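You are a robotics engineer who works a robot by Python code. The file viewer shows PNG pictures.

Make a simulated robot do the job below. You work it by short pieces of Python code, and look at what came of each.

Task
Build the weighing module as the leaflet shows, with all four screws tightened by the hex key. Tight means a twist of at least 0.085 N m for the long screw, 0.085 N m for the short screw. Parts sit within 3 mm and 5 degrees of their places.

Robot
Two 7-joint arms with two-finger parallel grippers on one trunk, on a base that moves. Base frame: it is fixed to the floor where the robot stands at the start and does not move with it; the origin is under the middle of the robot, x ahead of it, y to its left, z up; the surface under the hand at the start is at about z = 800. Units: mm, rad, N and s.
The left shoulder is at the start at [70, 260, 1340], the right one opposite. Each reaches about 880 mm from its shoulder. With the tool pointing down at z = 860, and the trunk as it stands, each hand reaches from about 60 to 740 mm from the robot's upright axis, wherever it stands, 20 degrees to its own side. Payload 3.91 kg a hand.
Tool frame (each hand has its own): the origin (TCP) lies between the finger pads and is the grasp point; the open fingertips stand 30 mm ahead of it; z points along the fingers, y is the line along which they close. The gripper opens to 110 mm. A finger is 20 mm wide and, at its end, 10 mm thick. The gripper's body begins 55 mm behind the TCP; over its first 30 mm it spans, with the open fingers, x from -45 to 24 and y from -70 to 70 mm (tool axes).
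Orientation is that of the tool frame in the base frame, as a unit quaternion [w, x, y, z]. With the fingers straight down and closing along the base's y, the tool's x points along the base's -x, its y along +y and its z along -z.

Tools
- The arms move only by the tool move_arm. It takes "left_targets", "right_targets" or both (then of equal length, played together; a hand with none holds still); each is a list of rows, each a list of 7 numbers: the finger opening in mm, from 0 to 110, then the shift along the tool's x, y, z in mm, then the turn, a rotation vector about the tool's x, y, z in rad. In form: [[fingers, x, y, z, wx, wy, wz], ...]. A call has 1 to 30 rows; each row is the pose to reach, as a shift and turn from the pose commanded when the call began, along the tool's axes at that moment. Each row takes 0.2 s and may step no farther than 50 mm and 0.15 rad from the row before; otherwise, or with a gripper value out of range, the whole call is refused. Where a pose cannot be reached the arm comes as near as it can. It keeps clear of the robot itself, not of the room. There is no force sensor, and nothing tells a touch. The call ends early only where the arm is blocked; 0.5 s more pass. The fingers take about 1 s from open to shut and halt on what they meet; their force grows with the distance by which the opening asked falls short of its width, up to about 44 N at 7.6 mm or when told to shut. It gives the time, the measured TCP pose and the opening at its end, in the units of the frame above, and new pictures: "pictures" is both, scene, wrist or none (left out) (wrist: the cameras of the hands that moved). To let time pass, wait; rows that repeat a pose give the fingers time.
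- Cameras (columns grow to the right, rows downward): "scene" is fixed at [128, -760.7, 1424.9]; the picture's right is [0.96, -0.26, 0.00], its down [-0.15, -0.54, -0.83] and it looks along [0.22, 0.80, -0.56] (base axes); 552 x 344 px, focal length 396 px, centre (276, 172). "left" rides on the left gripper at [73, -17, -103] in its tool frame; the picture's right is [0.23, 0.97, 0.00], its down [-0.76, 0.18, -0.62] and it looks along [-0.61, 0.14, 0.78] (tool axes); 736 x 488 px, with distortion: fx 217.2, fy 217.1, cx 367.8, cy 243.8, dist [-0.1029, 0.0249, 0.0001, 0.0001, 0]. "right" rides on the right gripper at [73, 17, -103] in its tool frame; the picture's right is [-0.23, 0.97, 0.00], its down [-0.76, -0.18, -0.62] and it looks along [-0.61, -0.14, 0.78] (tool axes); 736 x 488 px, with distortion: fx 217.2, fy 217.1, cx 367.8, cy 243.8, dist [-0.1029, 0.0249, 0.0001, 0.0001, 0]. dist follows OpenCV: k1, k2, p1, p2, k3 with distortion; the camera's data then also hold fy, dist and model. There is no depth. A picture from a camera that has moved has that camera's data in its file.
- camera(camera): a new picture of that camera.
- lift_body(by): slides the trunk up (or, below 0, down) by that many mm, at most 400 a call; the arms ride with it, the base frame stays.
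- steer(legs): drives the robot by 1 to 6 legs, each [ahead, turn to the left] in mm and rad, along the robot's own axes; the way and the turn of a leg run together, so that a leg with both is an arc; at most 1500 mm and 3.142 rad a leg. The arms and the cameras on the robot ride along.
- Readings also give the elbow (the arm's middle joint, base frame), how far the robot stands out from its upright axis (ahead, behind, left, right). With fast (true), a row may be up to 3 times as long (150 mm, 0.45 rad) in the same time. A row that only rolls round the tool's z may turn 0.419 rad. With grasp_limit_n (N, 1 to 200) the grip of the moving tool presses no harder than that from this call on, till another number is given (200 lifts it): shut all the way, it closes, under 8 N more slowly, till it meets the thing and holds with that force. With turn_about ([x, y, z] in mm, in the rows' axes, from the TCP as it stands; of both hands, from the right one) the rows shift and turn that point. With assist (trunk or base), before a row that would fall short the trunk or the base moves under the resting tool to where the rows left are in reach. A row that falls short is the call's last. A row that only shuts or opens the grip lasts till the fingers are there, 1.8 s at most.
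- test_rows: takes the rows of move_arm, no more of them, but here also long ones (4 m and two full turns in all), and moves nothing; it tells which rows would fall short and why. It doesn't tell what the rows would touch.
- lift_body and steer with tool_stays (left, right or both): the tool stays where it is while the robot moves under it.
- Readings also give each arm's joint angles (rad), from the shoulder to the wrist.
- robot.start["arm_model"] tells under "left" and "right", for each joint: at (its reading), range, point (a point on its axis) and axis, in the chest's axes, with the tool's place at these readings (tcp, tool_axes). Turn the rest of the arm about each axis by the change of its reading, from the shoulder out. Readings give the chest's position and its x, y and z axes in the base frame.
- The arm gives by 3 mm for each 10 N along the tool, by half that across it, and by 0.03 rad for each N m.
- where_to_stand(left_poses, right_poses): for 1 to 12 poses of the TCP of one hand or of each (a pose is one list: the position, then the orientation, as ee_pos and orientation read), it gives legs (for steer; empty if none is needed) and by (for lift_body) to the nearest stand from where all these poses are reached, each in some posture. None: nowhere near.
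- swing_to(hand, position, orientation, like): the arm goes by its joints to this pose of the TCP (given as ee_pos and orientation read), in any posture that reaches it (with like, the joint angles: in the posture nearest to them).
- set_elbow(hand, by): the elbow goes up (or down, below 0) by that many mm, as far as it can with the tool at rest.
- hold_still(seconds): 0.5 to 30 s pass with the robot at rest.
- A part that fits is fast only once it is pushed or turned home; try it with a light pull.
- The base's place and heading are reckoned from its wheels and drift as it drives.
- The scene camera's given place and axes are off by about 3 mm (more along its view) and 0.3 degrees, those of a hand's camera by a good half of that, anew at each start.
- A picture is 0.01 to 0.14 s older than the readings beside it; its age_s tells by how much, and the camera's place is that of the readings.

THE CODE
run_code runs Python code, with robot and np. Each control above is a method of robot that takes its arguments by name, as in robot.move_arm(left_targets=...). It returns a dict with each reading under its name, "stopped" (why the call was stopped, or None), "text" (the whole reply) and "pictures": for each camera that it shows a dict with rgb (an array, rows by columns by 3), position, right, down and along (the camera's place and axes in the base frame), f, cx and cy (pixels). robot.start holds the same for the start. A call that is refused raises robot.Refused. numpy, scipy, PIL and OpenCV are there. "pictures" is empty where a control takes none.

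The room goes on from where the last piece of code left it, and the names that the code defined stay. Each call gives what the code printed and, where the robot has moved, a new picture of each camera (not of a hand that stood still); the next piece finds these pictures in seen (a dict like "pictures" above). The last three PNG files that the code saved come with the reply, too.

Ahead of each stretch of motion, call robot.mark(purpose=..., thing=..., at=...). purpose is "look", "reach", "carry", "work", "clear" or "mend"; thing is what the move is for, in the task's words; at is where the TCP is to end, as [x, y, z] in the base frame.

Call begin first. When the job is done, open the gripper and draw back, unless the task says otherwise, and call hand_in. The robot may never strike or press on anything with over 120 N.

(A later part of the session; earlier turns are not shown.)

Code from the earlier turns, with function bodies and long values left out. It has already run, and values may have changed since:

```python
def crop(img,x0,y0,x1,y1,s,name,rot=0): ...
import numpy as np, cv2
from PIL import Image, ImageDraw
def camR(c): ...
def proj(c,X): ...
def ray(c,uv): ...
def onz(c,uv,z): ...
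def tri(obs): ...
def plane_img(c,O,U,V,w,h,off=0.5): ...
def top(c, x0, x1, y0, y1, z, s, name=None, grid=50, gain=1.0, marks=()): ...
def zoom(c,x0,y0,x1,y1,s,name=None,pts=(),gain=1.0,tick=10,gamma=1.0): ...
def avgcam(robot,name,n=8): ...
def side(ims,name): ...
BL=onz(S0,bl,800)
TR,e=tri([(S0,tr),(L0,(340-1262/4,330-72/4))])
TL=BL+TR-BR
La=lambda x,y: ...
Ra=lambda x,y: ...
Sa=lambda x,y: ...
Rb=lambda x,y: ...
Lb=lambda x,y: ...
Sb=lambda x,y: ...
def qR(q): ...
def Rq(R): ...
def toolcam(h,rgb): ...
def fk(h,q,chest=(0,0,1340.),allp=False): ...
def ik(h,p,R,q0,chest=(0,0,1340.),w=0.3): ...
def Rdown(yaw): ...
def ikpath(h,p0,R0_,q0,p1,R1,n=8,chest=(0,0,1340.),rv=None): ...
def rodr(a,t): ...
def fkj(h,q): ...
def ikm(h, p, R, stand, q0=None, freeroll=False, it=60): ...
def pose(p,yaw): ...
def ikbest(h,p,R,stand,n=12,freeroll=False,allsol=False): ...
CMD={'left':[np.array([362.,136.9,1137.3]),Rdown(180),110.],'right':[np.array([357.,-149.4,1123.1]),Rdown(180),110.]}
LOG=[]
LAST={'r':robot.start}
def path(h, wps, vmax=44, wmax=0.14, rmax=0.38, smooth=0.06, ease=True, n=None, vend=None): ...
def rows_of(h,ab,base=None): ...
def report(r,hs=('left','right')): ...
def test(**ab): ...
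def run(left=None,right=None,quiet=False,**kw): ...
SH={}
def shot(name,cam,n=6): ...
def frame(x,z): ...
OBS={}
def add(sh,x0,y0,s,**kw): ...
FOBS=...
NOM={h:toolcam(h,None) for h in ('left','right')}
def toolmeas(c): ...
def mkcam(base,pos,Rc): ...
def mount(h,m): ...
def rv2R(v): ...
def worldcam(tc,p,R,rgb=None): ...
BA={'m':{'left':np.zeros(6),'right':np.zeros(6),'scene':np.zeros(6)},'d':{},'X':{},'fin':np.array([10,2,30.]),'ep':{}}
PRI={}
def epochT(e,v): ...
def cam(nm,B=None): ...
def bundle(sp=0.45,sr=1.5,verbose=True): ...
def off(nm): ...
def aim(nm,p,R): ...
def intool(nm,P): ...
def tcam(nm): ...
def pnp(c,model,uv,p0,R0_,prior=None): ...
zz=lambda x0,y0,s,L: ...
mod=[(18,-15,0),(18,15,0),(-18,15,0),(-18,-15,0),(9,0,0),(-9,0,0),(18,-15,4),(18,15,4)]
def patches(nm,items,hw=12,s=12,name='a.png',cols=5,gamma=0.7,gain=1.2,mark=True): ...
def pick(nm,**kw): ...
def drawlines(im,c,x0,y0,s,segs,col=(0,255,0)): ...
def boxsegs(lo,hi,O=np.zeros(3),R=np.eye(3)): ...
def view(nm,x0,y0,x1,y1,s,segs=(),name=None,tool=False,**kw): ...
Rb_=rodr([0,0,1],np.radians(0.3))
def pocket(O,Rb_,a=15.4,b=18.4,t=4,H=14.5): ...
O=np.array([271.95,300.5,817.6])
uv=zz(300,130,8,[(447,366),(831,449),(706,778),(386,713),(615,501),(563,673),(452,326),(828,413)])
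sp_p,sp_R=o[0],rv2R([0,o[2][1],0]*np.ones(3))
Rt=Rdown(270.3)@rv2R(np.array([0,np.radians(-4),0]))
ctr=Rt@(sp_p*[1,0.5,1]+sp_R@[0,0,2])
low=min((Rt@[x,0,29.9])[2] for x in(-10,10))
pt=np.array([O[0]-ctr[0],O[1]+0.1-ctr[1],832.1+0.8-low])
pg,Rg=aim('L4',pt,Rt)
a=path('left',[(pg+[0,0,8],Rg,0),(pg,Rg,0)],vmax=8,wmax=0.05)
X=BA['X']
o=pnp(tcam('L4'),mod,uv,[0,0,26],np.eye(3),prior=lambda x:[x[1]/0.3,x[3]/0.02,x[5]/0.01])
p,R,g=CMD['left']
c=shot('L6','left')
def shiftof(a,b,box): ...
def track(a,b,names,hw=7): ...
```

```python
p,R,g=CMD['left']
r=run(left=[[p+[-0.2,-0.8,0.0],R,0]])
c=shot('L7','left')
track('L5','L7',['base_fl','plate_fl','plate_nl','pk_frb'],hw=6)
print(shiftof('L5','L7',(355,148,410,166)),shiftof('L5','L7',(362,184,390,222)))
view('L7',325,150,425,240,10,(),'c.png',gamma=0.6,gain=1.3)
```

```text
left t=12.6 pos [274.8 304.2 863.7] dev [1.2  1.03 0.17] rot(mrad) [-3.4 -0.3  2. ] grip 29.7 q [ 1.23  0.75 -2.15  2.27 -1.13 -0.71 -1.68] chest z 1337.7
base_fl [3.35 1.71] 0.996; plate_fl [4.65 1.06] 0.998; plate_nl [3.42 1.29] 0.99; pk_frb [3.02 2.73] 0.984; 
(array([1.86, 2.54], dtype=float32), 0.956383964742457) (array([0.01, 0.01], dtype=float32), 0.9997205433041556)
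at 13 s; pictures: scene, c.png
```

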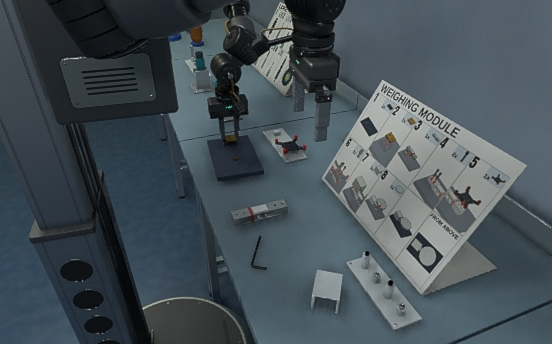

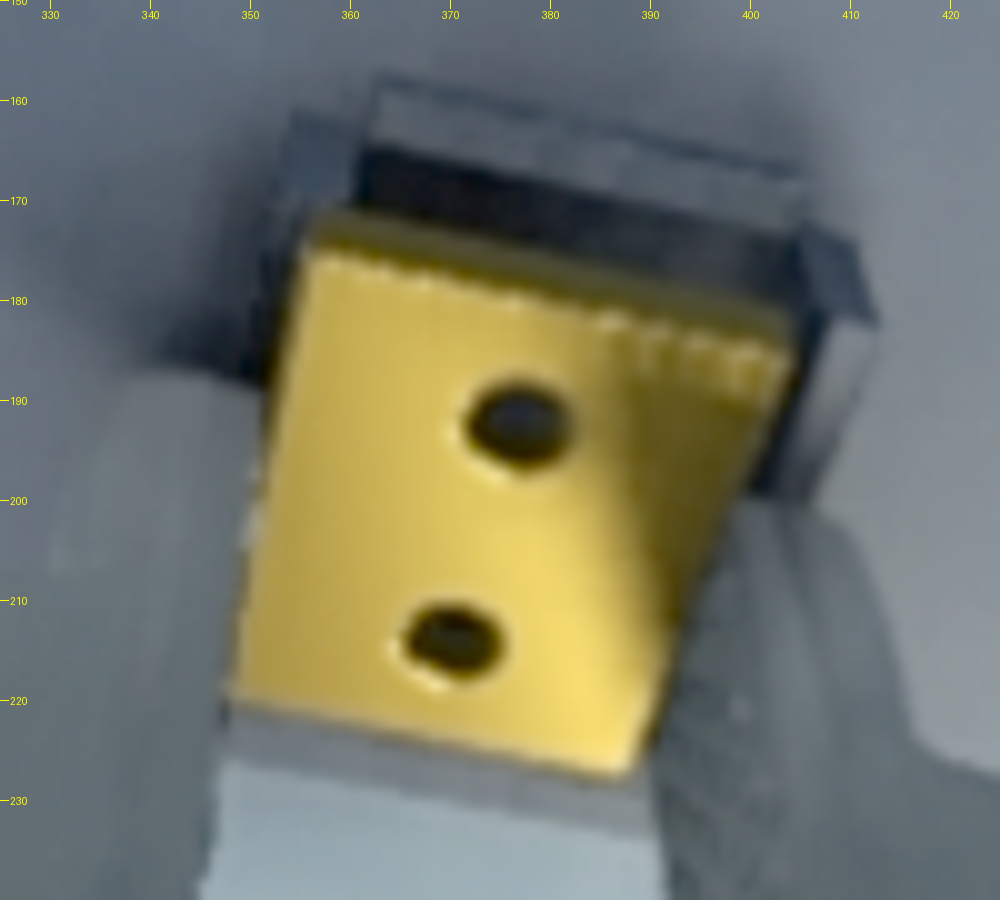

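```python
def hdiff(a,b,box,mask=None):
    pass
track('L5','L6',['pk_onr','pk_onrb'],hw=5); track('L5','L7',['pk_onr','pk_onrb'],hw=5)
OBS.pop(('L7','pk_frb'))
s=bundle(sp=0.6,verbose=False); X=BA['X']
for nm in ('L4','L5','L6','L7'):
    c_=SH[nm]; c=cam(nm); print(nm,'cmd',c_['cmd'][0],'ee-cmd',c_['ee']-c_['cmd'][0],'cam-cmd',c_['position']-c_['R']@NOM['left']['position']-c_['cmd'][0],'BA',off(nm)[0],off(nm)[1]*1000,'spacer',c['tp']+c['tR']@(o[0]+o[1]@np.array([0,0,2])),'tip z',(c['tp']+c['tR']@np.array([10,17,29.9]))[2])
for cm,r in LOG[-4:]:
    print(r['text'].replace('\n',' | ')[:900]); print(fk('left',r['left_joint angles'],np.array([0,0,r['chest position'][2]]))[0]-cm['left'][0])
```

```text
pk_onr [0.33 0.8 ] 0.993; pk_onrb [0.17 0.64] 0.997; 
pk_onr [1.67 2.42] 0.986; pk_onrb [1.57 2.45] 0.993; 
L4 cmd [272.3 304.  884. ] ee-cmd [-1.9 -1.5 -0.1] cam-cmd [-2.62  0.05  0.1 ] BA [-1.74 -1.44  0.47] [-0.07 -1.48  1.17] spacer [270.17 297.21 856.16] tip z 854.5478203670785
L5 cmd [273.8  305.37 863.33] ee-cmd [-1.5   1.43  0.67] cam-cmd [-0.36 -0.04 -0.59] BA [-1.33  0.1  -0.71] [-2.65  1.41  4.28] spacer [271.94 302.03 834.01] tip z 832.1660438294504
L6 cmd [273.8  303.97 863.53] ee-cmd [-1.5   0.23  0.47] cam-cmd [-2.18  0.61 -0.79] BA [-0.94  0.81 -0.52] [-1.45  2.92  5.63] spacer [272.29 301.37 834.4 ] tip z 832.5715859737053
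L7 cmd [273.6  303.17 863.53] ee-cmd [1.2  1.03 0.17] cam-cmd [ 0.83 -0.89  0.14] BA [0.83 0.32 0.39] [-3.52 -1.02  3.49] spacer [273.97 300.03 835.31] tip z 833.4318128231126
time: 10.0 | left_ee_pos: [270.4, 302.5, 883.9] | left_orientation: [0.0, 0.71, -0.704, 0.0] | left_gripper_width: 29.7 | left_joint angles: [1.295, 0.812, -2.192, 2.335, -1.042, -0.689, -1.742] | left_elbow: [333.9, 516.7, 1241.1] | right_ee_pos: [357.1, -149.3, 1122.9] | right_orientation: [0.0, 0.001, 1.0, 0.001] | right_gripper_width: 109.8 | right_joint angles: [1.934, 0.368, -1.819, 2.436, -1.241, 0.133, -2.662] | right_elbow: [412.9, -367.1, 1459.2] | left joints allow a turn about the tool's z of: [1.222, -4.712] | trunk travel left (down, up): [-850.0, 90.0] | robot x, y, heading: [1.0, 1.7, 0.002] | stands out: [488.0, 284.0, 597.0, 444.0] | chest position: [0.4, 0.2, 1337.5] | chest axes: [[1.0, 0.0, 0.0], [0.0, 1.0, -0.0003], [0.0, 0.0003, 1.0]]
[-1.4  -1.13  0.06]
time: 11.4 | left_ee_pos: [272.3, 306.8, 864.0] | left_orientation: [-0.023, 0.709, -0.704, -0.026] | left_gripper_width: 29.7 | left_joint angles: [1.222, 0.756, -2.152, 2.265, -1.124, -0.71, -1.689] | left_elbow: [337.3, 501.2, 1221.5] | right_ee_pos: [357.1, -149.7, 1122.9] | right_orientation: [0.001, 0.001, 1.0, 0.001] | right_gripper_width: 109.8 | right_joint angles: [1.934, 0.368, -1.819, 2.438, -1.241, 0.133, -2.662] | right_elbow: [412.9, -367.1, 1459.2] | left joints allow a turn about the tool's z of: [1.222, -4.712] | trunk travel left (down, up): [-850.0, 90.0] | robot x, y, heading: [1.0, 1.7, 0.002] | stands out: [489.0, 284.0, 580.0, 444.0] | chest position: [-1.7, 0.1, 1337.7] | chest axes: [[1.0, 0.0, 0.0], [0.0, 1.0, 0.0001], [0.0, -0.0001, 1.0]]
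[-0.95 -0.39 -0.33]
time: 11.9 | left_ee_pos: [272.3, 304.2, 864.0] | left_orientation: [-0.023, 0.71, -0.703, -0.026] | left_gripper_width: 29.7 | left_joint angles: [1.223, 0.75, -2.152, 2.264, -1.129, -0.707, -1.681] | left_elbow: [339.6, 497.5, 1222.6] | right_ee_pos: [356.7, -149.3, 1123.1] | right_orientation: [0.001, 0.001, 1.0, 0.001] | right_gripper_width: 109.8 | right_joint angles: [1.934, 0.368, -1.819, 2.438, -1.241, 0.133, -2.662] | right_elbow: [412.9, -367.1, 1459.2] | left joints allow a turn about the tool's z of: [1.222, -4.712] | trunk travel left (down, up): [-850.0, 90.0] | robot x, y, heading: [1.0, 1.7, 0.002] | stands out: [488.0, 284.0, 578.0, 444.0] | chest position: [-2.2, 0.5, 1337.7] | chest axes: [[1.0, 0.0002, 0.0004], [-0.0002, 1.0, -0.0002], [-0.0004, 0.0002, 1.0]]
[-0.65  0.1  -0.49]
time: 12.6 | left_ee_pos: [274.8, 304.2, 863.7] | left_orientation: [-0.023, 0.709, -0.705, -0.024] | left_gripper_width: 29.7 | left_joint angles: [1.225, 0.749, -2.152, 2.269, -1.131, -0.71, -1.677] | left_elbow: [345.0, 500.0, 1224.9] | right_ee_pos: [357.3, -149.6, 1122.8] | right_orientation: [0.0, 0.001, 1.0, 0.001] | right_gripper_width: 109.8 | right_joint angles: [1.934, 0.368, -1.819, 2.438, -1.241, 0.133, -2.662] | right_elbow: [412.9, -367.1, 1459.2] | left joints allow a turn about the tool's z of: [1.222, -4.712] | trunk travel left (down, up): [-850.0, 90.0] | robot x, y, heading: [1.0, 1.7, 0.002] | stands out: [489.0, 284.0, 578.0, 444.0] | chest position: [-1.4, 0.3, 1337.7] | chest axes: [[1.0, -0.0002, -0.0002], [0.0002, 1.0, 0.0], [0.0002, 0.0, 1.0]]
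[-0.31  0.14  0.69]
at 13 s; pictures: none, as the robot has not moved
```

```python
p,R,g=CMD['left']
r=run(left=[[p+[-1.2,0.2,-0.7],R,0]])
c=shot('L8','left')
track('L5','L8',['base_fl','plate_fl','plate_nl','pk_onr','pk_onrb','pk_frb'],hw=5)
s=bundle(sp=0.6,verbose=False); X=BA['X']
for nm in ('L8',):
    c_=SH[nm]; c=cam(nm); print(nm,'BA',off(nm)[0],off(nm)[1]*1000,'spacer',c['tp']+c['tR']@(o[0]+o[1]@np.array([0,0,2])),'tip z',(c['tp']+c['tR']@np.array([10,17,29.9]))[2], (X['pk_onr']+X['pk_fr'])/2)
view('L8',325,150,425,240,10,(),'c.png',gamma=0.6,gain=1.3)
```

```text
left t=13.0 pos [274.5 302.7 863.8] dev [ 2.1  -0.67  0.97] rot(mrad) [-1.9 -7.4  3.2] grip 29.7 q [ 1.22  0.74 -2.15  2.27 -1.13 -0.72 -1.67] chest z 1337.8
base_fl [3.06 1.5 ] 0.996; plate_fl fail
plate_nl [3.2  0.86] 0.995; pk_onr [1.12 2.64] 0.992; pk_onrb [1.08 2.77] 0.992; pk_frb [2.25 2.74] 0.989; 
L8 BA [ 1.34 -0.11  0.68] [-1.41 -7.58  3.4 ] spacer [273.47 299.86 834.9 ] tip z 832.9002278341703 [271.96 282.22 832.17]
at 13 s; pictures: scene, c.png
```

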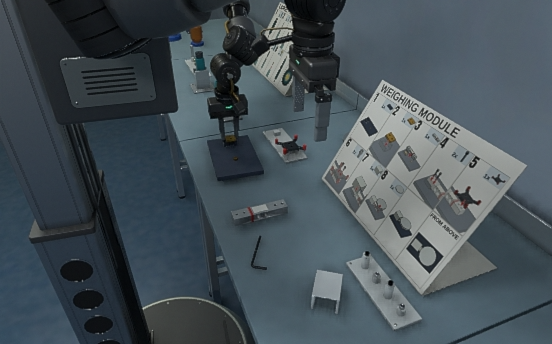

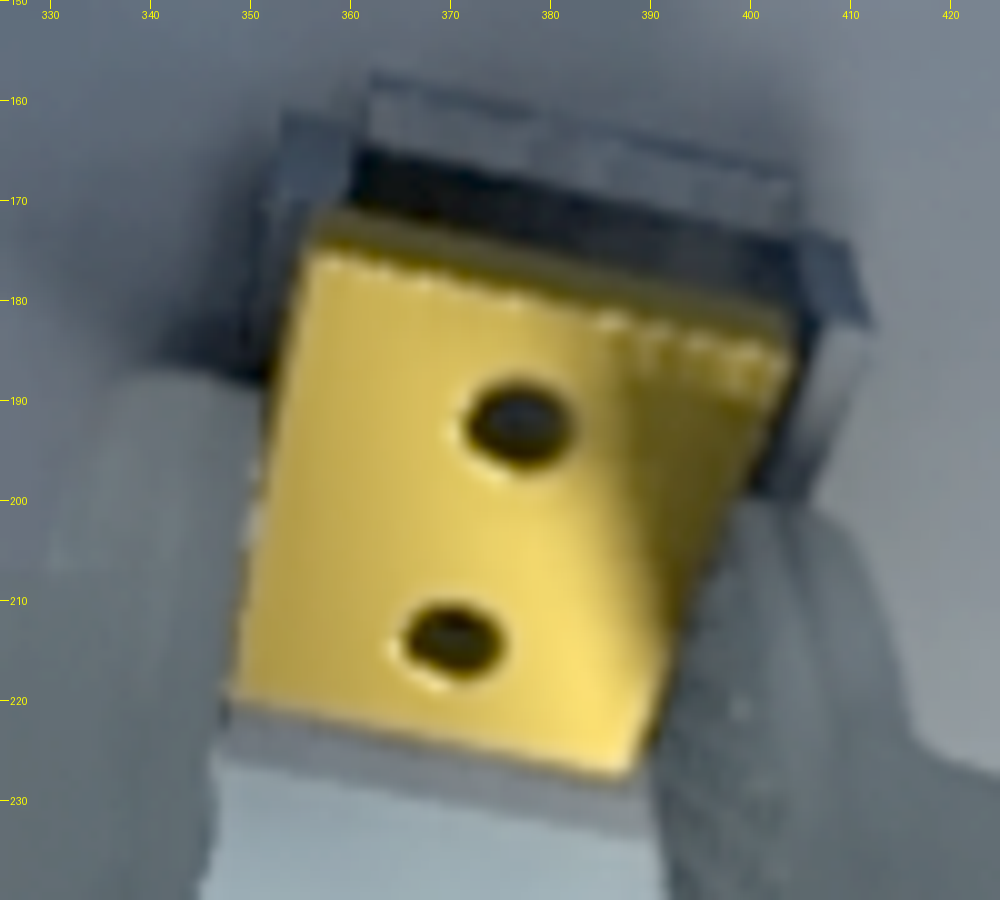

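```python
p,R,g=CMD['left']
r=run(left=[[p+[-1.3,0.4,-0.6],R,0]])
c=shot('L9','left')
track('L5','L9',['base_fl','plate_fl','plate_nl','pk_onr','pk_onrb','pk_frb'],hw=6)
s=bundle(sp=0.6,verbose=False); X=BA['X']
for nm in ('L9',):
    c_=SH[nm]; c=cam(nm); print(nm,'BA',off(nm)[0],off(nm)[1]*1000,'spacer',c['tp']+c['tR']@(o[0]+o[1]@np.array([0,0,2])),'tip z',(c['tp']+c['tR']@np.array([10,17,29.9]))[2], (X['pk_onr']+X['pk_fr'])/2)
view('L9',325,150,425,240,10,(),'c.png',gamma=0.6,gain=1.3)
```

```text
left t=13.6 pos [271.1 304.5 862.5] dev [0.   0.73 0.27] rot(mrad) [-4.8 -1.8  3.4] grip 29.7 q [ 1.22  0.75 -2.15  2.27 -1.13 -0.72 -1.68] chest z 1337.6
base_fl [-1.12  1.58] 0.997; plate_fl [-0.22  0.99] 0.998; plate_nl [-0.74  1.15] 0.989; pk_onr [-2.26  1.83] 0.97; pk_onrb [-2.08  1.79] 0.993; pk_frb [-1.65  1.79] 0.986; 
L9 BA [0.15 0.15 0.16] [-5.09 -1.88  4.63] spacer [270.82 300.41 833.79] tip z 831.9048498148529 [271.89 282.25 832.15]
at 14 s; pictures: scene, c.png
```

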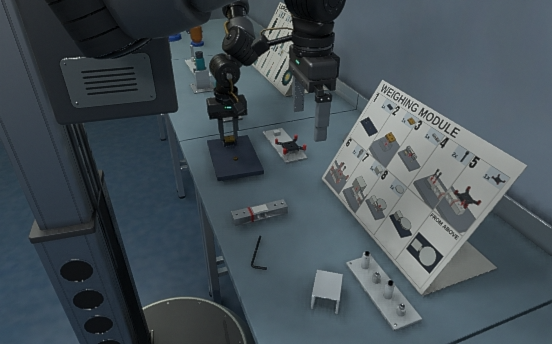

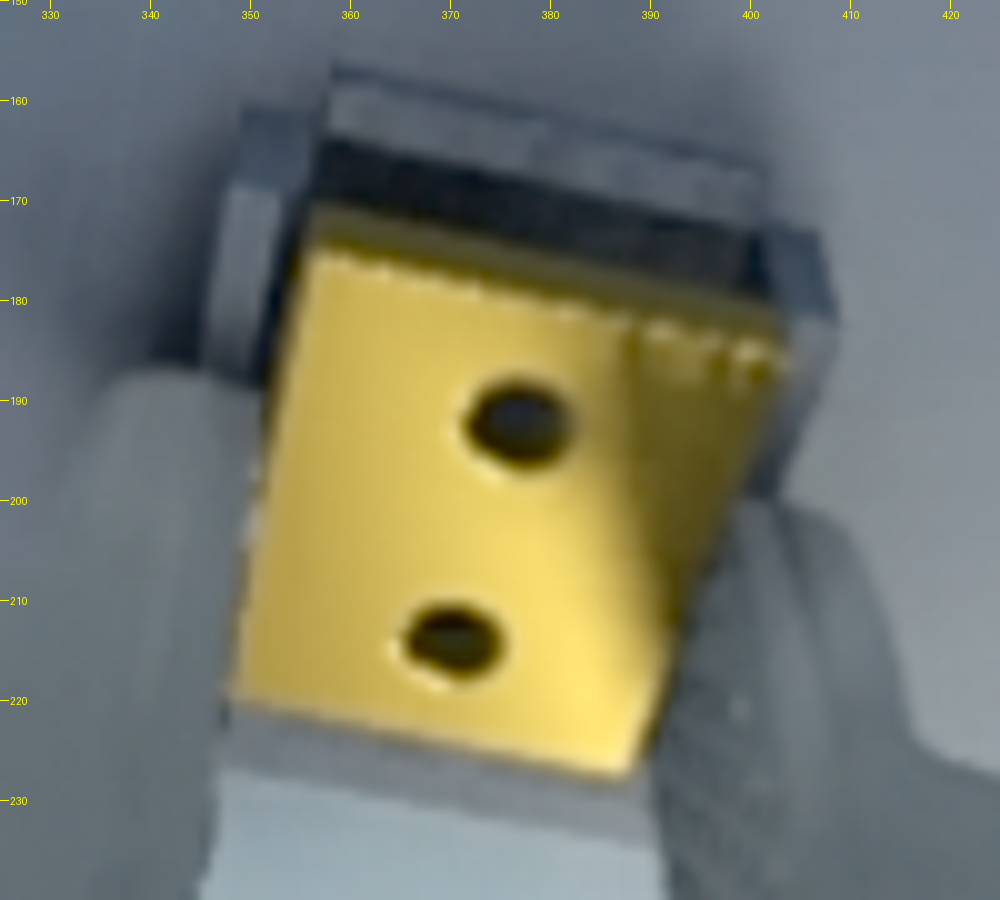

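```python
p,R,g=CMD['left']
robot.mark(purpose='clear',thing='spacer',at=[272,304,864])
r=run(left=[[p+[0.4,0,0.2],R,0],[p+[0.4,0,0.2],R,40]])
c=shot('L10','left')
view('L10',325,140,425,240,10,(),'c.png',gamma=0.6,gain=1.3)
```

```text
left t=14.3 pos [271.2 304.4 862.5] dev [-0.3   0.63  0.07] rot(mrad) [-4.8 -1.8  3.4] grip 39.8 q [ 1.22  0.75 -2.15  2.27 -1.13 -0.72 -1.68] chest z 1337.7
at 14 s; pictures: scene, left, c.png
```

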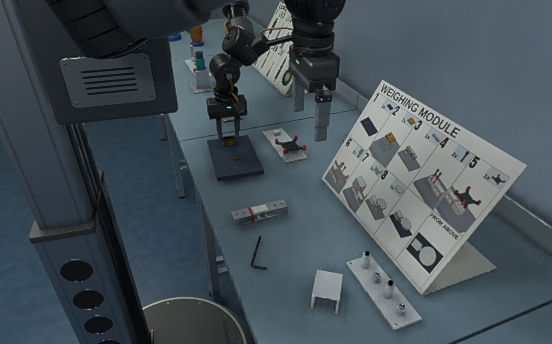

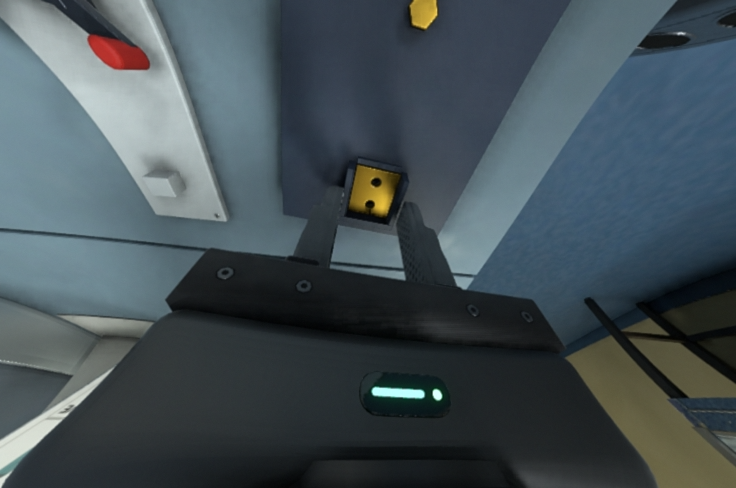

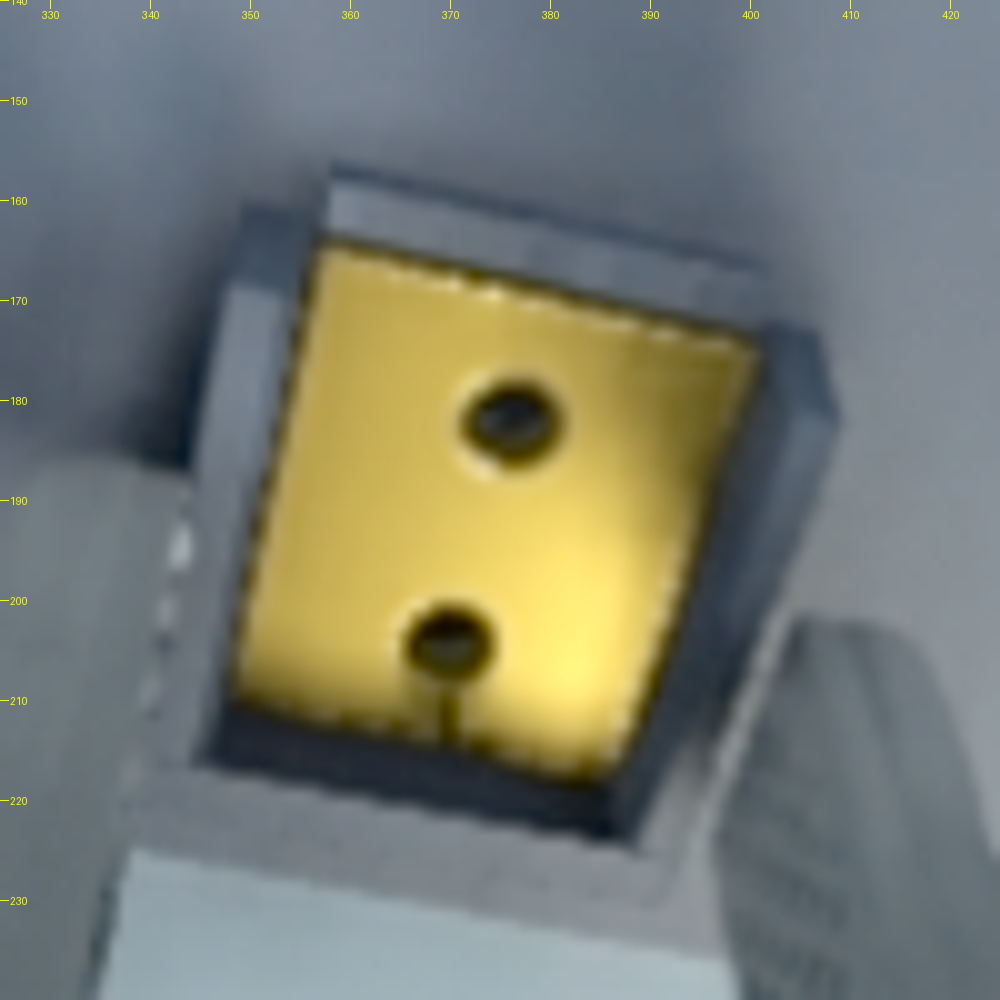

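```python
track('L9','L10',['base_fl','plate_fl','plate_nl','pk_onr','pk_frb'],hw=5)
add('L10',325,140,10,pk_inl=(643,856),pk_ifl=(191,764))
s=bundle(sp=0.6,verbose=False); X=BA['X']
c=cam('L10')
uvs=zz(325,140,10,[(321,243),(765,342),(616,790),(228,700),(513,423),(450,645)])
Rw=Rdown(270.3)
o2=pnp(c,mod[:6],uvs,[272,300,822],Rw); print(o2[0],np.degrees(o2[2]),o2[3].round(1).tolist(),o2[4][:3],np.degrees(o2[4][3:]))
for z in (821.6,823.6,825.6): print(z,[onz(c,q,z)[:2] for q in uvs])
stand=(0,0,40,1370)
for p,yw in [([287,-36,835],6),([272,253,850],90),([287,-36,835],186),([272,253,850],270),([455,-259,872],0),([455,-259,872],90),([455,-259,872],180),([272,300,900],0),([272,300,900],90),([272,300,900],180)]:
    q,e,mg,el=ikm('right',p,Rdown(yw),stand,freeroll=True); q[6]=(q[6]+np.pi)%(2*np.pi)-np.pi; print(p,yw,q,round(e,1),round(mg,2),el.round())
```

```text
base_fl [ 0.07 -0.12] 0.999; plate_fl [0.13 0.05] 0.999; plate_nl [ 0.06 -0.01] 0.999; pk_onr [ 0.   -0.19] 0.984; pk_frb [-0.26 -0.03] 0.99; 
[271.29 300.15 823.63] [1.91 2.07 0.37] [[-0.0, -0.2], [-0.0, 0.6], [0.0, -0.2], [0.0, 0.4], [-0.1, -0.4], [0.1, -0.1]] [0.15 0.46 0.89] [0.98 1.09 0.33]
821.6 [array([286.4 , 282.84]), array([256.11, 282.39]), array([255.27, 320.31]), array([286.08, 319.39]), array([270.98, 292.26]), array([270.94, 310.66])]
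823.6 [array([286.46, 282.02]), array([256.61, 281.58]), array([255.78, 318.95]), array([286.14, 318.05]), array([271.26, 291.31]), array([271.22, 309.44])]
825.6 [array([286.52, 281.21]), array([257.11, 280.78]), array([256.29, 317.6 ]), array([286.21, 316.7 ]), array([271.54, 290.36]), array([271.5 , 308.23])]
[287, -36, 835] 6 [ 0.96  0.46 -2.18  2.19 -1.12 -0.95  0.7 ] 0.0 0.32 [ 526.  -89. 1154.]
[272, 253, 850] 90 [ 1.19 -0.12 -2.04  1.48 -1.12 -0.34 -0.83] 0.0 0.28 [ 435.  119. 1218.]
[287, -36, 835] 186 [ 0.96  0.46 -2.18  2.19 -1.12 -0.95 -2.44] 0.0 0.32 [ 526.  -89. 1154.]
[272, 253, 850] 270 [ 1.19 -0.12 -2.04  1.48 -1.12 -0.34  2.31] 0.0 0.29 [ 436.  119. 1218.]
[455, -259, 872] 0 [ 0.65  1.49 -1.76  2.09 -0.54 -0.53 -0.56] 0.0 0.42 [ 487. -420. 1317.]
[455, -259, 872] 90 [ 0.67  1.48 -1.79  2.09 -0.54 -0.53 -2.13] 0.0 0.42 [ 487. -419. 1317.]
[455, -259, 872] 180 [ 0.7   1.48 -1.82  2.09 -0.53 -0.53  2.58] 0.0 0.42 [ 488. -419. 1317.]
[272, 300, 900] 0 [ 1.32 -0.21 -2.03  1.43 -1.14 -0.18  0.78] 0.0 0.19 [ 421.  151. 1267.]
[272, 300, 900] 90 [ 1.32 -0.21 -2.03  1.43 -1.14 -0.18 -0.79] 0.0 0.19 [ 421.  151. 1267.]
[272, 300, 900] 180 [ 1.32 -0.21 -2.03  1.43 -1.14 -0.18 -2.36] 0.0 0.19 [ 421.  151. 1267.]
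at 14 s; pictures: none, as the robot has not moved
```

```python
X=BA['X']
lc=np.mean([X[k] for k in ('lc_h1','lc_h2','lc_h3','lc_h4')],0); d=X['lc_h4']+X['lc_h3']-X['lc_h1']-X['lc_h2']; lyaw=np.degrees(np.arctan2(d[1],d[0])); print(lc,lyaw,[X[k] for k in ('lc_nr','lc_nl','lc_fr','lc_fl')])
du=np.array([np.cos(np.radians(lyaw)),np.sin(np.radians(lyaw)),0])
pg=lc+10*du; pg[2]=805.5+30
aR=path('right',[([315,-60,960],Rdown(40),60),(pg+[0,0,55],Rdown(lyaw),52),(pg,Rdown(lyaw),52)],vmax=30,rmax=0.3)
p,R,g=CMD['left']
aL=path('left',[(p+[0,0,45],R,40),([300,340,1000],Rdown(270),40)],vmax=30)
print(len(aR),len(aL),[round(np.degrees(np.arctan2(x[1][1,0],x[1][0,0]))) for x in aR])
aL2=aL+[aL[-1]]*(len(aR)-len(aL))
print(test(left=aL2,right=aR)['text'])
```

```text
[286.48 -37.53 821.67] 5.912588915895366 [array([221.17, -59.46, 821.53]), array([218.7 , -29.68, 822.67]), array([354.37, -45.47, 820.44]), array([351.48, -15.44, 820.87])]
15 7 [172, 156, 140, 124, 108, 92, 76, 60, 44, 31, 18, 6, 6, 6, 6]
every row is in reach
at 14 s; pictures: scene
```

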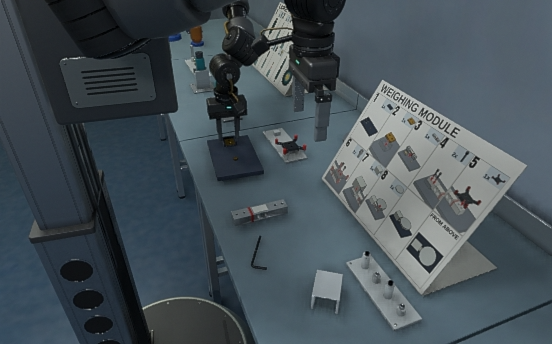

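```python
robot.mark(purpose='reach',thing='load cell',at=[float(x) for x in pg])
try:
    r=run(left=aL,right=aR)
except robot.Refused as e:
    print('refused',e)
else:
    c=shot('R1','right'); shot('L11','left')
    patches('R1',['lc_h1','lc_h2','lc_h3','lc_h4','lc_fr','lc_fl','lc_nr','lc_nl','key_long','key_short','key_bend','base_fr','base_nr','base_fr_b','stop'],hw=14,s=10)
```

```text
refused row 2 steps farther than a row can; nothing moved
at 14 s; pictures: scene
```

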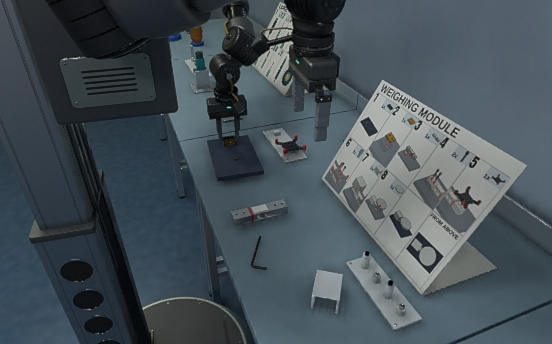

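```python
aR=path('right',[([305,-48,925],Rdown(28),58),(pg+[0,0,45],Rdown(lyaw),52),(pg,Rdown(lyaw),52)],vmax=18,rmax=0.145)
p,R,g=CMD['left']
aL=path('left',[(p+[0,0,45],R,40),([300,340,1000],Rdown(270),40)],vmax=20,rmax=0.145)
print(len(aR),len(aL))
try:
    r=run(left=aL,right=aR)
except robot.Refused as e:
    print('refused',e)
else:
    c=shot('R1','right'); shot('L11','left')
    patches('R1',['lc_h1','lc_h2','lc_h3','lc_h4','lc_fr','lc_fl','lc_nr','lc_nl','key_long','key_short','key_bend','base_fr','base_nr','base_fr_b','stop'],hw=14,s=10)
```

```text
26 10
left t=20.2 pos [ 301.2  339.2 1000.3] dev [ 1.2 -0.8  0.3] rot(mrad) [0.  2.8 0. ] grip 39.7 q [ 1.9   0.84 -2.54  2.51 -0.92 -0.4  -1.73] chest z 1341.8
right t=20.2 pos [297.3 -34.2 835.3] dev [ 0.87  2.3  -0.2 ] rot(mrad) [3.9 2.2 2.8] grip 51.8 q [ 1.24 -0.06 -2.17  1.86 -1.1  -0.48  0.23] chest z 1341.8
at 20 s; pictures: scene, right, left, a.png
```

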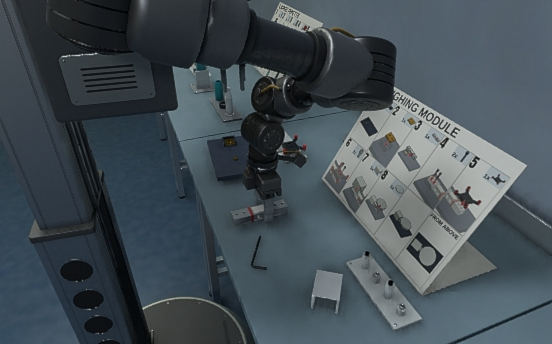

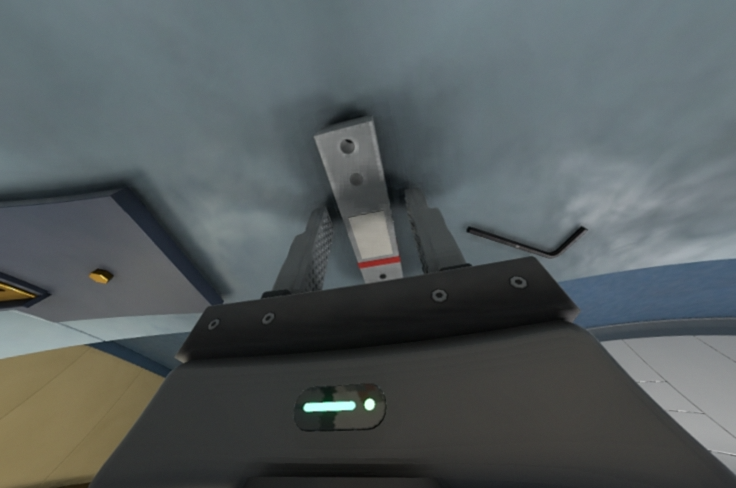

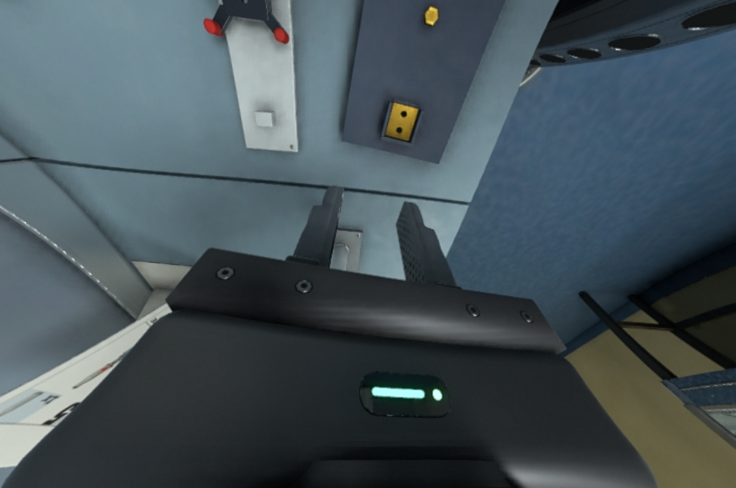

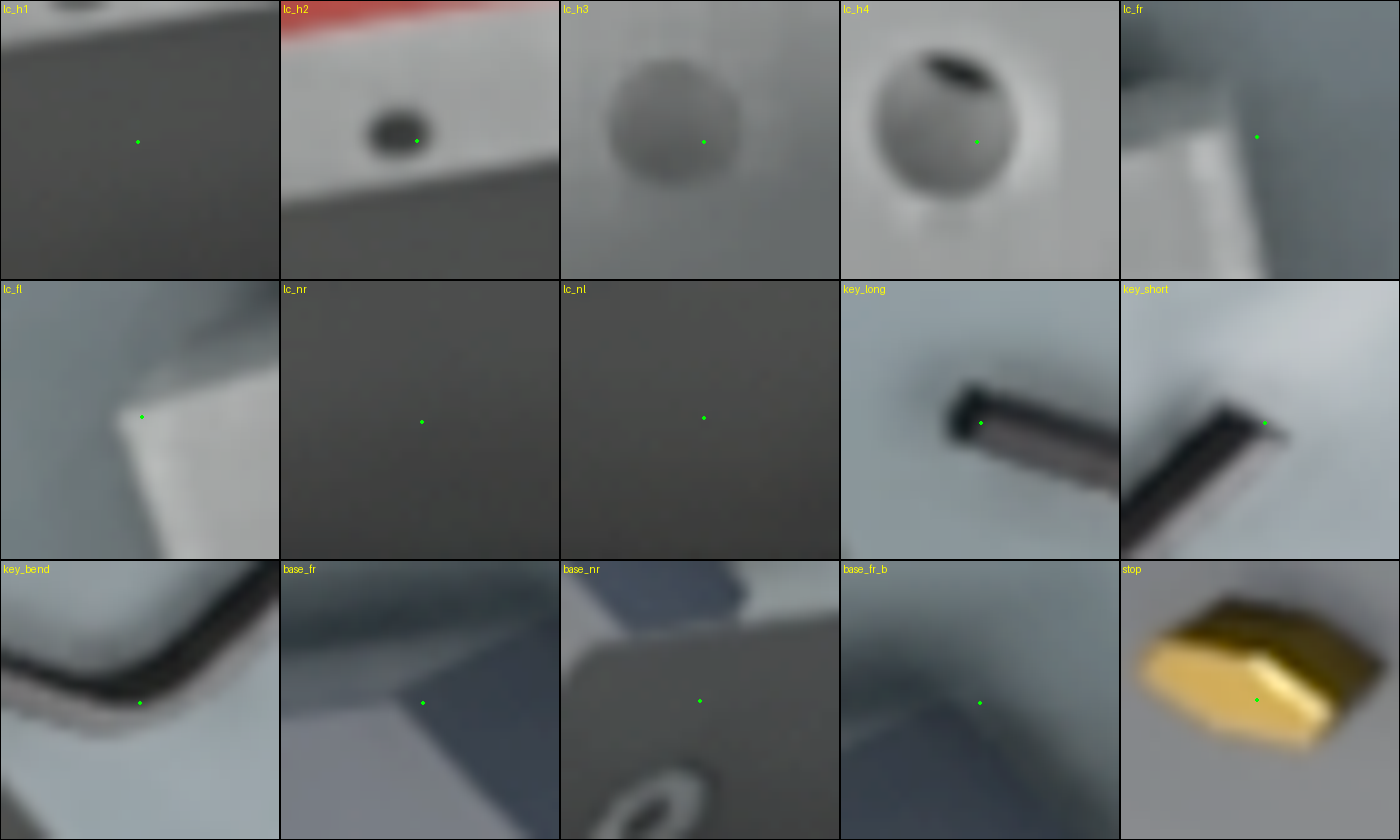

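```python
pick('R1',lc_h2=(398,134),lc_h3=(675,123),lc_h4=(945,126),lc_fr=(1236,126),lc_fl=(117,410),base_fr=(395,697),stop=(1236,693),key_long=(964,414),key_short=(1255,419))
patches('L11',['base_fl','base_nl','stop','plate_fl','plate_nl','pk_onr','pk_fr','pk_inl','pad_fl','pad_nl'],hw=14,s=10,name='b.png')
view('R1',285,170,465,300,7,(),'a.png',gamma=0.7)
view('R1',455,205,600,270,9,(),'c.png',gamma=0.7)
```

```text
at 20 s; pictures: b.png, a.png, c.png
```

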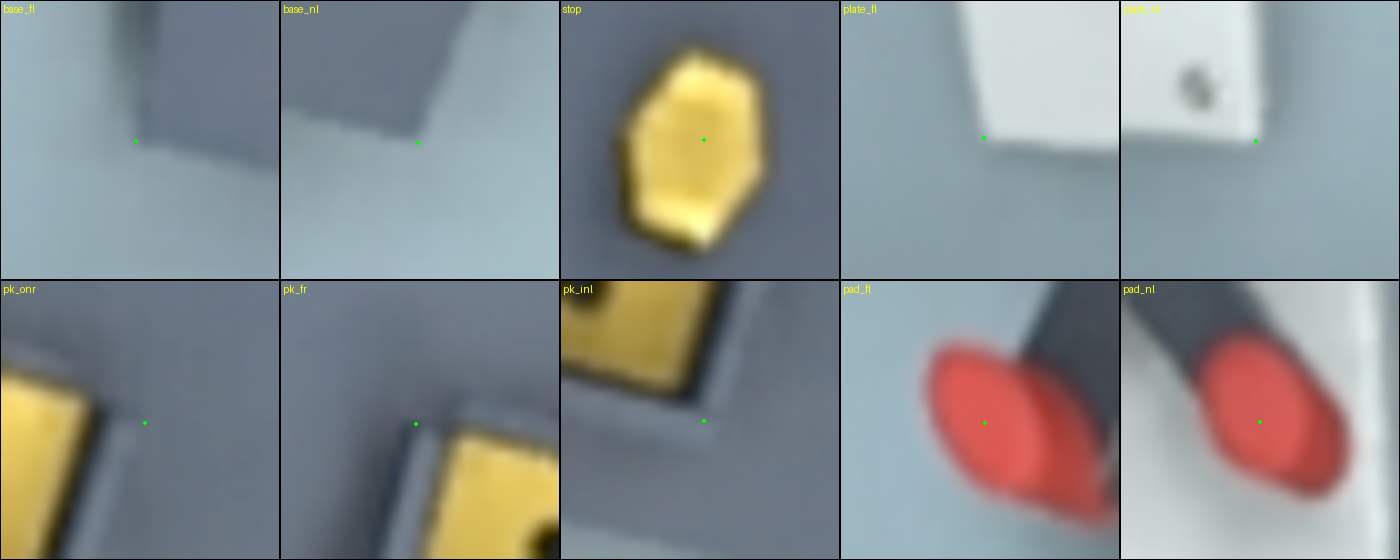

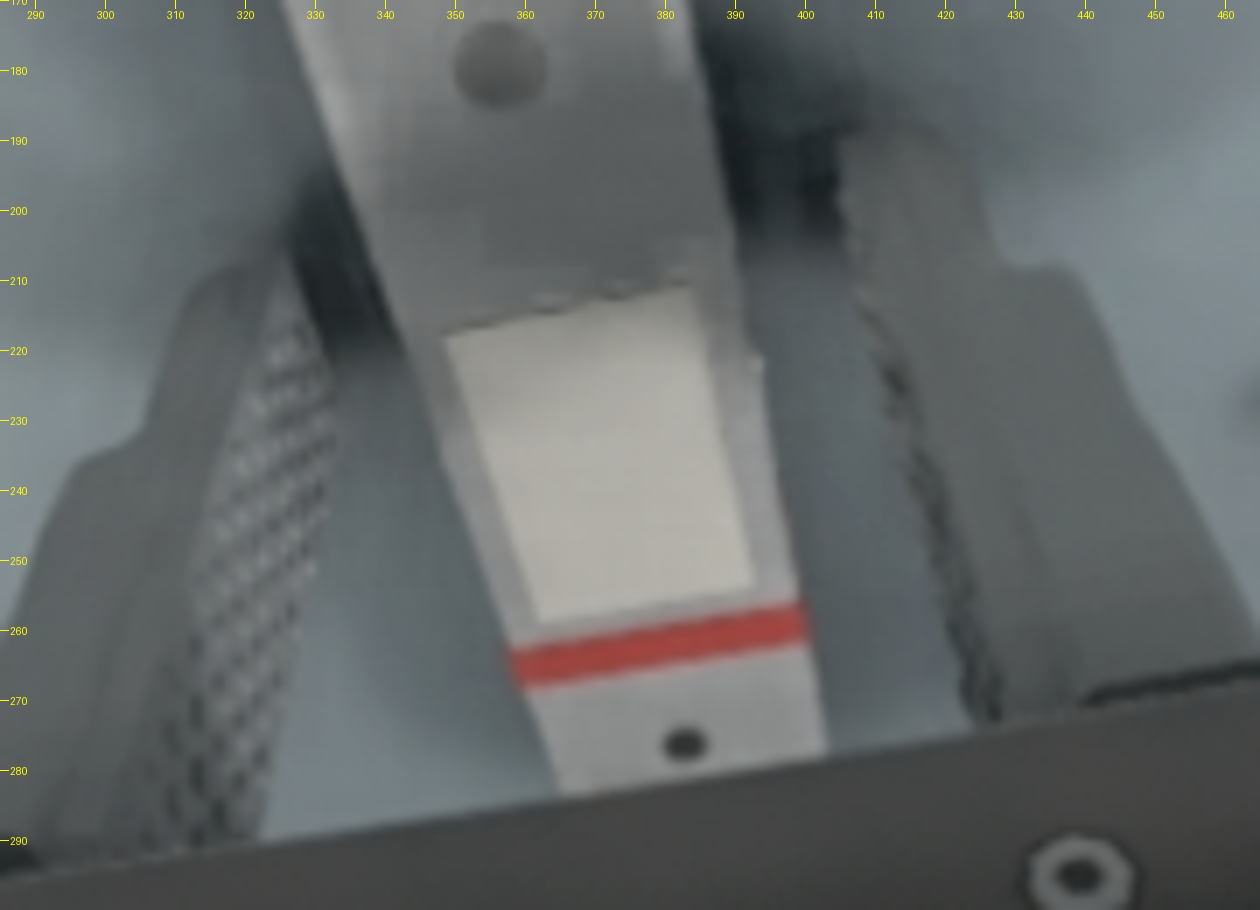

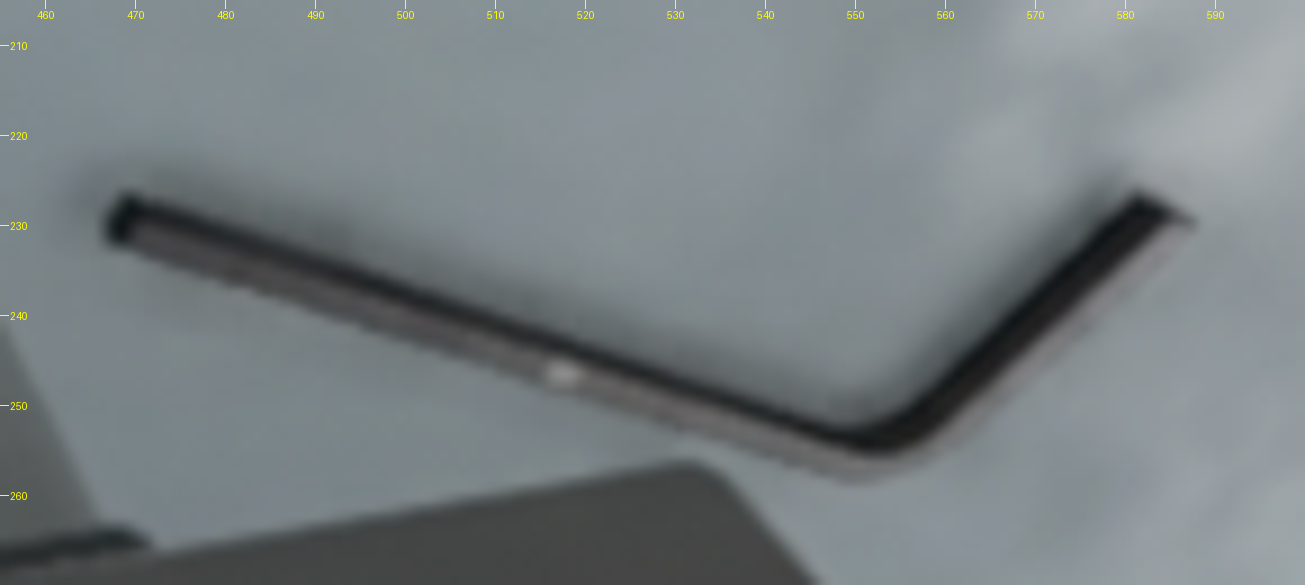

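```python
pick('L11',base_fl=(136,143),base_nl=(418,142),stop=(696,148),plate_fl=(985,141),plate_nl=(1261,144),pad_fl=(984,419),pad_nl=(1255,400))
FOBS.update({('R1',1,1):(285+838/7,170+137/7),('R1',1,-1):(285+288/7,170+254/7),('R1',-1,-1):(285+339/7,170+410/7)})
s=bundle(sp=0.6); X=BA['X']
for k in ('lc_h1','lc_h2','lc_h3','lc_h4','lc_fr','lc_fl'): print(k,X[k],intool('R1',X[k]))
print(off('R1'))
```

```text
L0 rms 0.16 []
L1 rms 0.27 [('pad_nl', [0.9, -0.4])]
L10 rms 0.14 []
L11 rms 0.26 []
L2 rms 0.26 []
L4 rms 0.24 []
L5 rms 0.16 []
L6 rms 0.08 []
L7 rms 0.07 []
L8 rms 0.10 []
L9 rms 0.05 []
R0 rms 0.26 [('S1', [-0.1, 1.3])]
R1 rms 0.06 []
S0 rms 0.18 []
fingers [[-0.1, -0.2], [-0.6, -0.9], [-0.1, 0.0], [0.0, 0.2], [-0.1, 0.0], [0.2, 0.5], [0.1, 0.4], [0.2, 0.1], [-0.3, -0.8], [-0.4, -1.2], [-0.1, -0.2], [0.1, 0.1], [-0.1, -0.0], [0.3, -0.2], [-0.0, 0.5], [-0.7, 0.4], [0.9, 0.9]]
{'left': array([-1.85, -1.72,  1.24,  1.32, -0.84,  0.61]), 'right': array([-0.24,  0.55,  2.81,  1.72,  3.23, -0.79]), 'scene': array([ 1.91,  1.79, -2.  ,  0.4 ,  0.42,  0.5 ])} [ 9.61  1.02 29.88] {}
lc_h1 [229.5  -43.27 821.94] [-68.13   0.92  14.03]
lc_h2 [247.58 -41.14 821.43] [-49.93   0.69  14.51]
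lc_h3 [326.26 -32.93 821.21] [29.17  0.77 14.64]
lc_h4 [344.13 -31.02 821.17] [47.14  0.74 14.66]
lc_fr [354.52 -45.35 820.57] [55.99 16.09 15.2 ]
lc_fl [351.51 -15.19 821.1 ] [ 56.15 -14.23  14.75]
(array([0.75, 1.23, 0.39]), array([0., 0., 0.]))
at 20 s; pictures: none, as the robot has not moved
```

```python
p,R,g=CMD['right']; p1=p+R@np.array([0,0.7,0])
r=run(right=[[p1,R,52],[p1,R,0]])
c=shot('R2','right')
print(r['right_gripper_width'])
if 26<r['right_gripper_width']<31:
    robot.mark(purpose='carry',thing='load cell',at=[272,262,858])
    a=path('right',[(p1+[0,0,20],R,0),([345,10,915],Rdown(50),0)],vmax=20,rmax=0.13)
    r=run(right=a)
    shot('R3','right')
    print(shiftof('R2','R3',(335,130,365,190)))
```

```text
right t=21.0 pos [297.3 -36.2 834.6] dev [ 0.8   0.99 -0.9 ] rot(mrad) [3.9 2.2 2.8] grip 29.2 q [ 1.23 -0.05 -2.17  1.86 -1.1  -0.48  0.23] chest z 1341.8
29.2
right t=23.3 pos [347.6  11.4 915. ] dev [2.6 1.4 0. ] rot(mrad) [ 1.8  0.8 -1.7] grip 29.2 q [ 1.48 -0.15 -2.09  1.85 -1.1  -0.22 -0.47] chest z 1339.3
(array([-0.15, -0.25], dtype=float32), 0.8319085270480499)
at 23 s; pictures: scene, right
```

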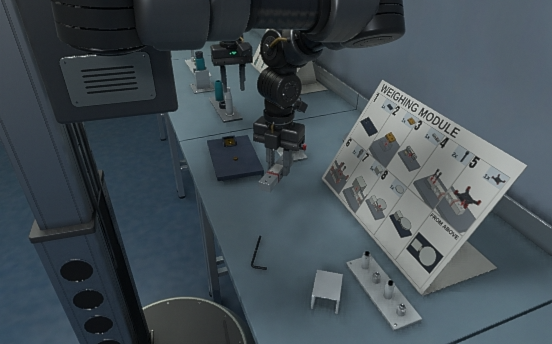

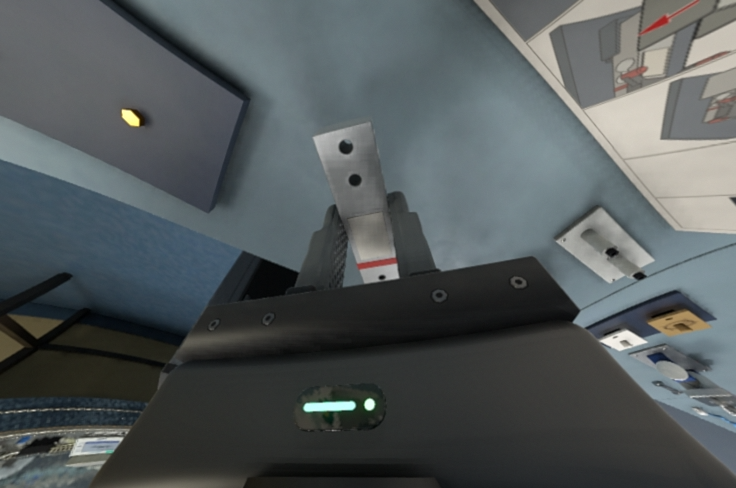

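```python
patches('R3',['base_fr','base_nr','stop','rack_nl','rack_nr','rack_fl','rack_fr','L1','L2','S1'],hw=14,s=10,name='b.png')
Image.fromarray(plane_img(cam('R3'),TL+(BL-TL)*0.45,(TR-TL)/1600,(BL-TL)/1100,1200,650)).save('c.png')
def chest(r):
    A=np.array(r['chest axes']); return np.array(r['chest position']),np.arctan2(A[0,1]-A[1,0],A[0,0]+A[1,1])
c0,h0=chest(LAST['r'])
r=robot.steer(legs=[[0,float(np.radians(40))]]); LAST['r']=r
print(r['text'])
c1,h1=chest(r); print(c0,h0,c1,h1)
```

```text
time: 25.8
left_ee_pos: [1.3, 453.6, 1000.3]
left_orientation: [0.003, 0.912, -0.411, 0.001]
left_gripper_width: 39.7
left_joint angles: [1.911, 0.845, -2.545, 2.51, -0.922, -0.391, -1.724]
left_elbow: [-106.1, 612.8, 1404.3]
right_ee_pos: [253.3, 237.2, 915.7]
right_orientation: [0.0, 0.698, 0.716, -0.002]
right_gripper_width: 29.2
right_joint angles: [1.48, -0.152, -2.091, 1.852, -1.105, -0.22, -0.466]
right_elbow: [443.0, 158.7, 1291.5]
trunk travel left (down, up): [-850.0, 90.0]
robot x, y, heading: [-2.2, 1.5, 0.724]
stands out: [504.0, 284.0, 610.0, 326.0]
chest position: [0.8, 0.1, 1339.8]
chest axes: [[0.7487, 0.6629, -0.0005], [-0.6629, 0.7487, 0.0006], [0.0008, -0.0001, 1.0]]
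[  -0.3    1.6 1339.3] 0.0 [   0.8    0.1 1339.8] 0.724690759054403
at 26 s; pictures: scene, right, left, b.png, c.png
```

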